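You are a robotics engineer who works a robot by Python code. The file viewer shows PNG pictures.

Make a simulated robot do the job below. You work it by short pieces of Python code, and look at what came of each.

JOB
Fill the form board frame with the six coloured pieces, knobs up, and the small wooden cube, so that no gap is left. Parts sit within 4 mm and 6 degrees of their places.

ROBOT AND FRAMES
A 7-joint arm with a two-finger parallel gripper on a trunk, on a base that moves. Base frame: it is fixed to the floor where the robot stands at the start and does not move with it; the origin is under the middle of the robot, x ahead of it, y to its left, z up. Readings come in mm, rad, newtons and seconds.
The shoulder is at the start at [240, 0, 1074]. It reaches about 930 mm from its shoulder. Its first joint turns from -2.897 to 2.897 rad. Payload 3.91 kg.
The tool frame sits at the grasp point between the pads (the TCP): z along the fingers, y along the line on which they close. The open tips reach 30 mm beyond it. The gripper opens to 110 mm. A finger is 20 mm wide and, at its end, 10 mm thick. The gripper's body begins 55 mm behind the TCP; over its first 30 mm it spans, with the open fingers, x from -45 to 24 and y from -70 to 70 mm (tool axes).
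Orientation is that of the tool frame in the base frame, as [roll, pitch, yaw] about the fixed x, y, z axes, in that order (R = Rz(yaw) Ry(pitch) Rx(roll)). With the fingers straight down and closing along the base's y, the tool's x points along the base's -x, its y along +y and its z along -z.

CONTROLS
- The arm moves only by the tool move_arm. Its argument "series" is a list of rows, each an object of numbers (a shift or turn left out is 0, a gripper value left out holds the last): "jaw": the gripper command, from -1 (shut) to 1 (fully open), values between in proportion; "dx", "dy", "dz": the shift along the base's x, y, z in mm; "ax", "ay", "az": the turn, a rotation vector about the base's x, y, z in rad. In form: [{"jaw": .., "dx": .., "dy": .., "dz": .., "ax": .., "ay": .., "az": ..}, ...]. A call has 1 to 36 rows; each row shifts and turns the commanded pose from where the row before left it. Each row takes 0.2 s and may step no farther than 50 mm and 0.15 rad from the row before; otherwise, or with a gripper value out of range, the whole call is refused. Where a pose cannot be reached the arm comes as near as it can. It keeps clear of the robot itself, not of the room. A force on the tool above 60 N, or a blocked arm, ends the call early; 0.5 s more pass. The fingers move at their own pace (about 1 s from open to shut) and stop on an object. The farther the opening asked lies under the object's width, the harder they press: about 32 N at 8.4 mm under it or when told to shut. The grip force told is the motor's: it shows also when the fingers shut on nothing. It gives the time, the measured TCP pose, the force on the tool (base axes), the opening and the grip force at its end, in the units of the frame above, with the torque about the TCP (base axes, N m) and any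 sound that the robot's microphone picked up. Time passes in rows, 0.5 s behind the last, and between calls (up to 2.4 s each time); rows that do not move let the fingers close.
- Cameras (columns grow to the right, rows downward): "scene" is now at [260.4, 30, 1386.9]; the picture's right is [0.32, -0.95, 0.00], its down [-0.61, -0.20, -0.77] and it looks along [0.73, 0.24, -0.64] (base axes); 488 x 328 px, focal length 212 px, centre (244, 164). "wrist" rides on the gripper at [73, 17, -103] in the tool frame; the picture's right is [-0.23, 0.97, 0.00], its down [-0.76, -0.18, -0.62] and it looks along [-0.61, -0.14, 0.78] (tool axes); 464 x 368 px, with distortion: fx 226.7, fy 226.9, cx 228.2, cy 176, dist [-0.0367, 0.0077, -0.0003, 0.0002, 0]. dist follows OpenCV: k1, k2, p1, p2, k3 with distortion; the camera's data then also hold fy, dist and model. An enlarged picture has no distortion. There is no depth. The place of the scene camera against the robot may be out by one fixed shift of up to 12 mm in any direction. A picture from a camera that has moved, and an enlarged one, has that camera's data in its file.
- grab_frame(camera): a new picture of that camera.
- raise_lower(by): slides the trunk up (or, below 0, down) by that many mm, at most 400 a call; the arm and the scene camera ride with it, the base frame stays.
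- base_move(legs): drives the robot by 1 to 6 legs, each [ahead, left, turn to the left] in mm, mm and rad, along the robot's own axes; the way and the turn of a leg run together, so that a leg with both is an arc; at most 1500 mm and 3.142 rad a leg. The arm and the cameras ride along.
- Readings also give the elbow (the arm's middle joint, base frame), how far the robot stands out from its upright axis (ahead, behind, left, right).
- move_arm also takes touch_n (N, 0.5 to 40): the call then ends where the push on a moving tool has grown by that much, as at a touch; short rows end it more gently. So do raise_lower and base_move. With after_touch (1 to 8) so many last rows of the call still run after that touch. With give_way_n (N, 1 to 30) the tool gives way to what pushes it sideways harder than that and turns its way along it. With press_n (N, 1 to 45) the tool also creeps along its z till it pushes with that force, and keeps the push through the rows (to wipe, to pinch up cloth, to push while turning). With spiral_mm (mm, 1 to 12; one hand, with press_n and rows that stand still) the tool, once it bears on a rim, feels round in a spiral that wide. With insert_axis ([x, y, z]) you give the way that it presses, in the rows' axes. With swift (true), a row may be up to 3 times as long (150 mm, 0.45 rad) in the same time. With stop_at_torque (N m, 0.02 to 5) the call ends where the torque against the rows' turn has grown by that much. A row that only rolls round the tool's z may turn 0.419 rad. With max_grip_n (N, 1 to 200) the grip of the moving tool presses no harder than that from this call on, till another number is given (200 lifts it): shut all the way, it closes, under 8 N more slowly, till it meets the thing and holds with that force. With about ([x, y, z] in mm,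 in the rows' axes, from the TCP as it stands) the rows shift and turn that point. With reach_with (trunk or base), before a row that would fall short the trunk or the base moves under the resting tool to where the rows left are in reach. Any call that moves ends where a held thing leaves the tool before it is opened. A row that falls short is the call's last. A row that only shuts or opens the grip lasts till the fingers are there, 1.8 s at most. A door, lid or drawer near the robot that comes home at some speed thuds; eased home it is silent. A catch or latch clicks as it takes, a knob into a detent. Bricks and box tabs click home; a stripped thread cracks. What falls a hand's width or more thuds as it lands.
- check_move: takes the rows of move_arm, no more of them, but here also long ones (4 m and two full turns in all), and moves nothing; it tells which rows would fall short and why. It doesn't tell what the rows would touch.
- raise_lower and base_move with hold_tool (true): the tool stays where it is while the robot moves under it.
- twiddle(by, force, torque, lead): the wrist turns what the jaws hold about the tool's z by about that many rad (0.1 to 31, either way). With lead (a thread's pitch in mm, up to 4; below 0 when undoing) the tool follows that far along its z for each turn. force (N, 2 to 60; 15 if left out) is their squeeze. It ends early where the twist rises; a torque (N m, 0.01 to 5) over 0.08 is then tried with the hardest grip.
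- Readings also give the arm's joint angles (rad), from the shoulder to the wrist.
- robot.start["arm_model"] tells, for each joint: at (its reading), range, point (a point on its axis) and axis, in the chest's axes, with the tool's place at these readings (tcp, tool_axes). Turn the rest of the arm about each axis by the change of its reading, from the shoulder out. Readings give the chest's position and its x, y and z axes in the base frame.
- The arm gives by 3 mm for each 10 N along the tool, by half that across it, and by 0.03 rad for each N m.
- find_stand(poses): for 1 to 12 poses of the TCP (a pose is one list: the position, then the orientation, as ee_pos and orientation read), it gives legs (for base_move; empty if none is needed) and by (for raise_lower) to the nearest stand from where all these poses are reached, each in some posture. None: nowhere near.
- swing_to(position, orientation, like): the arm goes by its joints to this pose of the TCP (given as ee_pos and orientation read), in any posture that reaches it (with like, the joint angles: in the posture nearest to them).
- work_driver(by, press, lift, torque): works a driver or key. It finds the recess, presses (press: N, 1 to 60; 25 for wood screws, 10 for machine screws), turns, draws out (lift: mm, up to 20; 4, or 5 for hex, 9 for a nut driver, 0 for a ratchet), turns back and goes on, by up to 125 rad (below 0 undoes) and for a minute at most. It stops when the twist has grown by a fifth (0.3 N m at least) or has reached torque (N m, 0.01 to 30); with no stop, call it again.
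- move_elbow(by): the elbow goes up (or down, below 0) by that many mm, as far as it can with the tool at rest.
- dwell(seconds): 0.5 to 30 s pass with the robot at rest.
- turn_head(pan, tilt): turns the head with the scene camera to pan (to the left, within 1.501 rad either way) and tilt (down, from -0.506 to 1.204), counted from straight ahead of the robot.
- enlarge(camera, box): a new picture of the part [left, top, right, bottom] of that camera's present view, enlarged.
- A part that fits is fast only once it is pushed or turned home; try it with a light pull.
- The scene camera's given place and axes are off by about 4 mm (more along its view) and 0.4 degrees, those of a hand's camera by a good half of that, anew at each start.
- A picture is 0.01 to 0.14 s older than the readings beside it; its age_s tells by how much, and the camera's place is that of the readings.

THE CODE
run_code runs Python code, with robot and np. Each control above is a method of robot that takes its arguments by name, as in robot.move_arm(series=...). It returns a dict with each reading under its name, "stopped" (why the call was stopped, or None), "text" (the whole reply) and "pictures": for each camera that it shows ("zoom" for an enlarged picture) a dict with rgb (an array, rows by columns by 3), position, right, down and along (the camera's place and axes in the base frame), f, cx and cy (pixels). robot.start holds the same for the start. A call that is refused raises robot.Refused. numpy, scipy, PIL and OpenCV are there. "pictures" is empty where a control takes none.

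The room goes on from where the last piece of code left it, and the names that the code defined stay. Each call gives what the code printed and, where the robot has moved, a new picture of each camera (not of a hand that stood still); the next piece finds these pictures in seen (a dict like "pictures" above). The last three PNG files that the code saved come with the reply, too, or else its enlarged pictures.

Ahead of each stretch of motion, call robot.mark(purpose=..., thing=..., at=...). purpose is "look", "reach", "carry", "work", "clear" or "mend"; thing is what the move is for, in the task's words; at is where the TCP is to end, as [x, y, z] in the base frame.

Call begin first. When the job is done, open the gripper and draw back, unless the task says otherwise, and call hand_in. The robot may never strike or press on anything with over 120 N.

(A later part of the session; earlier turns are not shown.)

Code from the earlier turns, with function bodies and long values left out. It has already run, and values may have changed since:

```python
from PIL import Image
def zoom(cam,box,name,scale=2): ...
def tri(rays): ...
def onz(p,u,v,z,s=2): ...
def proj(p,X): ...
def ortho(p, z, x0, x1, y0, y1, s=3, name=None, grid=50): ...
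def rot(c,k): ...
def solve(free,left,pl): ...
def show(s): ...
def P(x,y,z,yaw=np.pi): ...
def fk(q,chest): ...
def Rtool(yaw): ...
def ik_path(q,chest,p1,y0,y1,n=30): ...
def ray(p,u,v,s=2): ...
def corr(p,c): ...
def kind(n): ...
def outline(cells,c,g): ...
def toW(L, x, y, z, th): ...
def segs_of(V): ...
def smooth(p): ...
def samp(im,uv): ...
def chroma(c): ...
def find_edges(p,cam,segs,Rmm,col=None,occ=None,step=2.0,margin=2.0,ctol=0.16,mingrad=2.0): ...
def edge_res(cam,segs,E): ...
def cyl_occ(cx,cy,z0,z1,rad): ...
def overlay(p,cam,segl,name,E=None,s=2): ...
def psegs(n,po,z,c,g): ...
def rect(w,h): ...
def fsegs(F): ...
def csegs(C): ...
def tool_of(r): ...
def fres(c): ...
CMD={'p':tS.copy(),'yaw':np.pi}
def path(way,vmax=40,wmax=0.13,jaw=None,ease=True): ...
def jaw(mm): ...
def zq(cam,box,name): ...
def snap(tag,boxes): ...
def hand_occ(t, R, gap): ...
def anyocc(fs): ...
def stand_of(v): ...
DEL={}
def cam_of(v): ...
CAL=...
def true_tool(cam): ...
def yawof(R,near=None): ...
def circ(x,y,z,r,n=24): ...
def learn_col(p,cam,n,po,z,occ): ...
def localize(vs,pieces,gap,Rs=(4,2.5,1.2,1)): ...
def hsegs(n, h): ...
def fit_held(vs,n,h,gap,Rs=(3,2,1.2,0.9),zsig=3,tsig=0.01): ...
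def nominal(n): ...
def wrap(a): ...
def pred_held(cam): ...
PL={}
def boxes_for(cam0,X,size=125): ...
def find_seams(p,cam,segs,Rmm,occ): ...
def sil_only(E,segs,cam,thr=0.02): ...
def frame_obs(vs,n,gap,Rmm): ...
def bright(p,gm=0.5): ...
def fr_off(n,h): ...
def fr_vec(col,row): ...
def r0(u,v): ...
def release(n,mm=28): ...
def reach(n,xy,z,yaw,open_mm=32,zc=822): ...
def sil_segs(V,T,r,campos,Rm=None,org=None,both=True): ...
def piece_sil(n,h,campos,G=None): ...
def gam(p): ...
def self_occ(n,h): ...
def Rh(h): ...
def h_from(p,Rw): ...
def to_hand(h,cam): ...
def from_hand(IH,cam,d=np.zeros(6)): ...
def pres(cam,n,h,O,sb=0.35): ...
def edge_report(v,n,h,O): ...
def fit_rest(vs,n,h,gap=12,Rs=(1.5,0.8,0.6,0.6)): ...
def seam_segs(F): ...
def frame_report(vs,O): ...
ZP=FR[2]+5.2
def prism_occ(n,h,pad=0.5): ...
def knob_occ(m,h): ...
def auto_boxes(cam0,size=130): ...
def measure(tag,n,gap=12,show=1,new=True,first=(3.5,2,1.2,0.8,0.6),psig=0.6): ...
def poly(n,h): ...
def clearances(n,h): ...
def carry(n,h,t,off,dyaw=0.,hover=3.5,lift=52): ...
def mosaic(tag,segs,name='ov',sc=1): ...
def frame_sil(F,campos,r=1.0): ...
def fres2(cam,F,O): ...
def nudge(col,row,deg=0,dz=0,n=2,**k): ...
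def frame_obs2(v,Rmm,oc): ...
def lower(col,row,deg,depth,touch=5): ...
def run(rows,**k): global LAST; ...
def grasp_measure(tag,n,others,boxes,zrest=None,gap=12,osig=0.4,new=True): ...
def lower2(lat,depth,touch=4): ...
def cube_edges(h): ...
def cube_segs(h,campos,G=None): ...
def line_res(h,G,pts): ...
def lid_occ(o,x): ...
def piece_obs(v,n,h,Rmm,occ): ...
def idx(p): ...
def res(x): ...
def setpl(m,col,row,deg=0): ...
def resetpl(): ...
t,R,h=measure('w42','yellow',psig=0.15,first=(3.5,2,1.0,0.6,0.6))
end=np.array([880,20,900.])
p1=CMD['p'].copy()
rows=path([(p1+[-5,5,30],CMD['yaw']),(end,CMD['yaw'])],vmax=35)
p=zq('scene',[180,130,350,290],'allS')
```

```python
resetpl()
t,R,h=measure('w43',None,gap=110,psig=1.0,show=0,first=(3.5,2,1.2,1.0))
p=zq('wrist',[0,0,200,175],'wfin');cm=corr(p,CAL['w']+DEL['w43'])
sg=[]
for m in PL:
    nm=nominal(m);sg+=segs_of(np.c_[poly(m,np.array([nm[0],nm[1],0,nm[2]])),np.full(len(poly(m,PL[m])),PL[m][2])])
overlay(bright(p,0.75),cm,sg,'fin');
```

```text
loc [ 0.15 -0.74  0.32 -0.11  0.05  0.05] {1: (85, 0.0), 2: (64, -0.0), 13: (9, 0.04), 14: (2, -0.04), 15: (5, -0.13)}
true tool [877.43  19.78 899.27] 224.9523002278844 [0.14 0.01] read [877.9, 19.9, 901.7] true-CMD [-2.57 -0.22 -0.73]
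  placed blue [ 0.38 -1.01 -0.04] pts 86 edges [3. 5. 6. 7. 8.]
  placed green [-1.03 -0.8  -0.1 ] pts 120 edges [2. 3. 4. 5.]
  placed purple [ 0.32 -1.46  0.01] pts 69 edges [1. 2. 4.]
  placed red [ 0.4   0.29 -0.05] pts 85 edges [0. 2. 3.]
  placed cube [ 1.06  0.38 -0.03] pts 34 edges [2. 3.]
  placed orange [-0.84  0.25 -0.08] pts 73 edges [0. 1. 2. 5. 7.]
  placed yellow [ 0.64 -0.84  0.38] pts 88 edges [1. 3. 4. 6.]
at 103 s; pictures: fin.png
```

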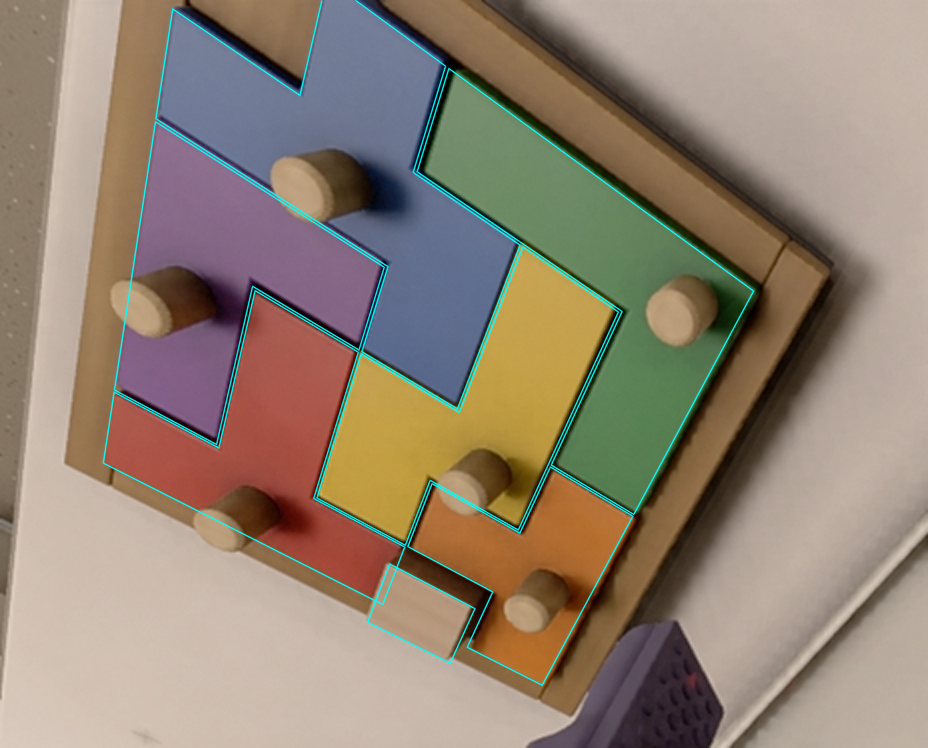

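Request:
hand_in()

```text
Handed in.
```

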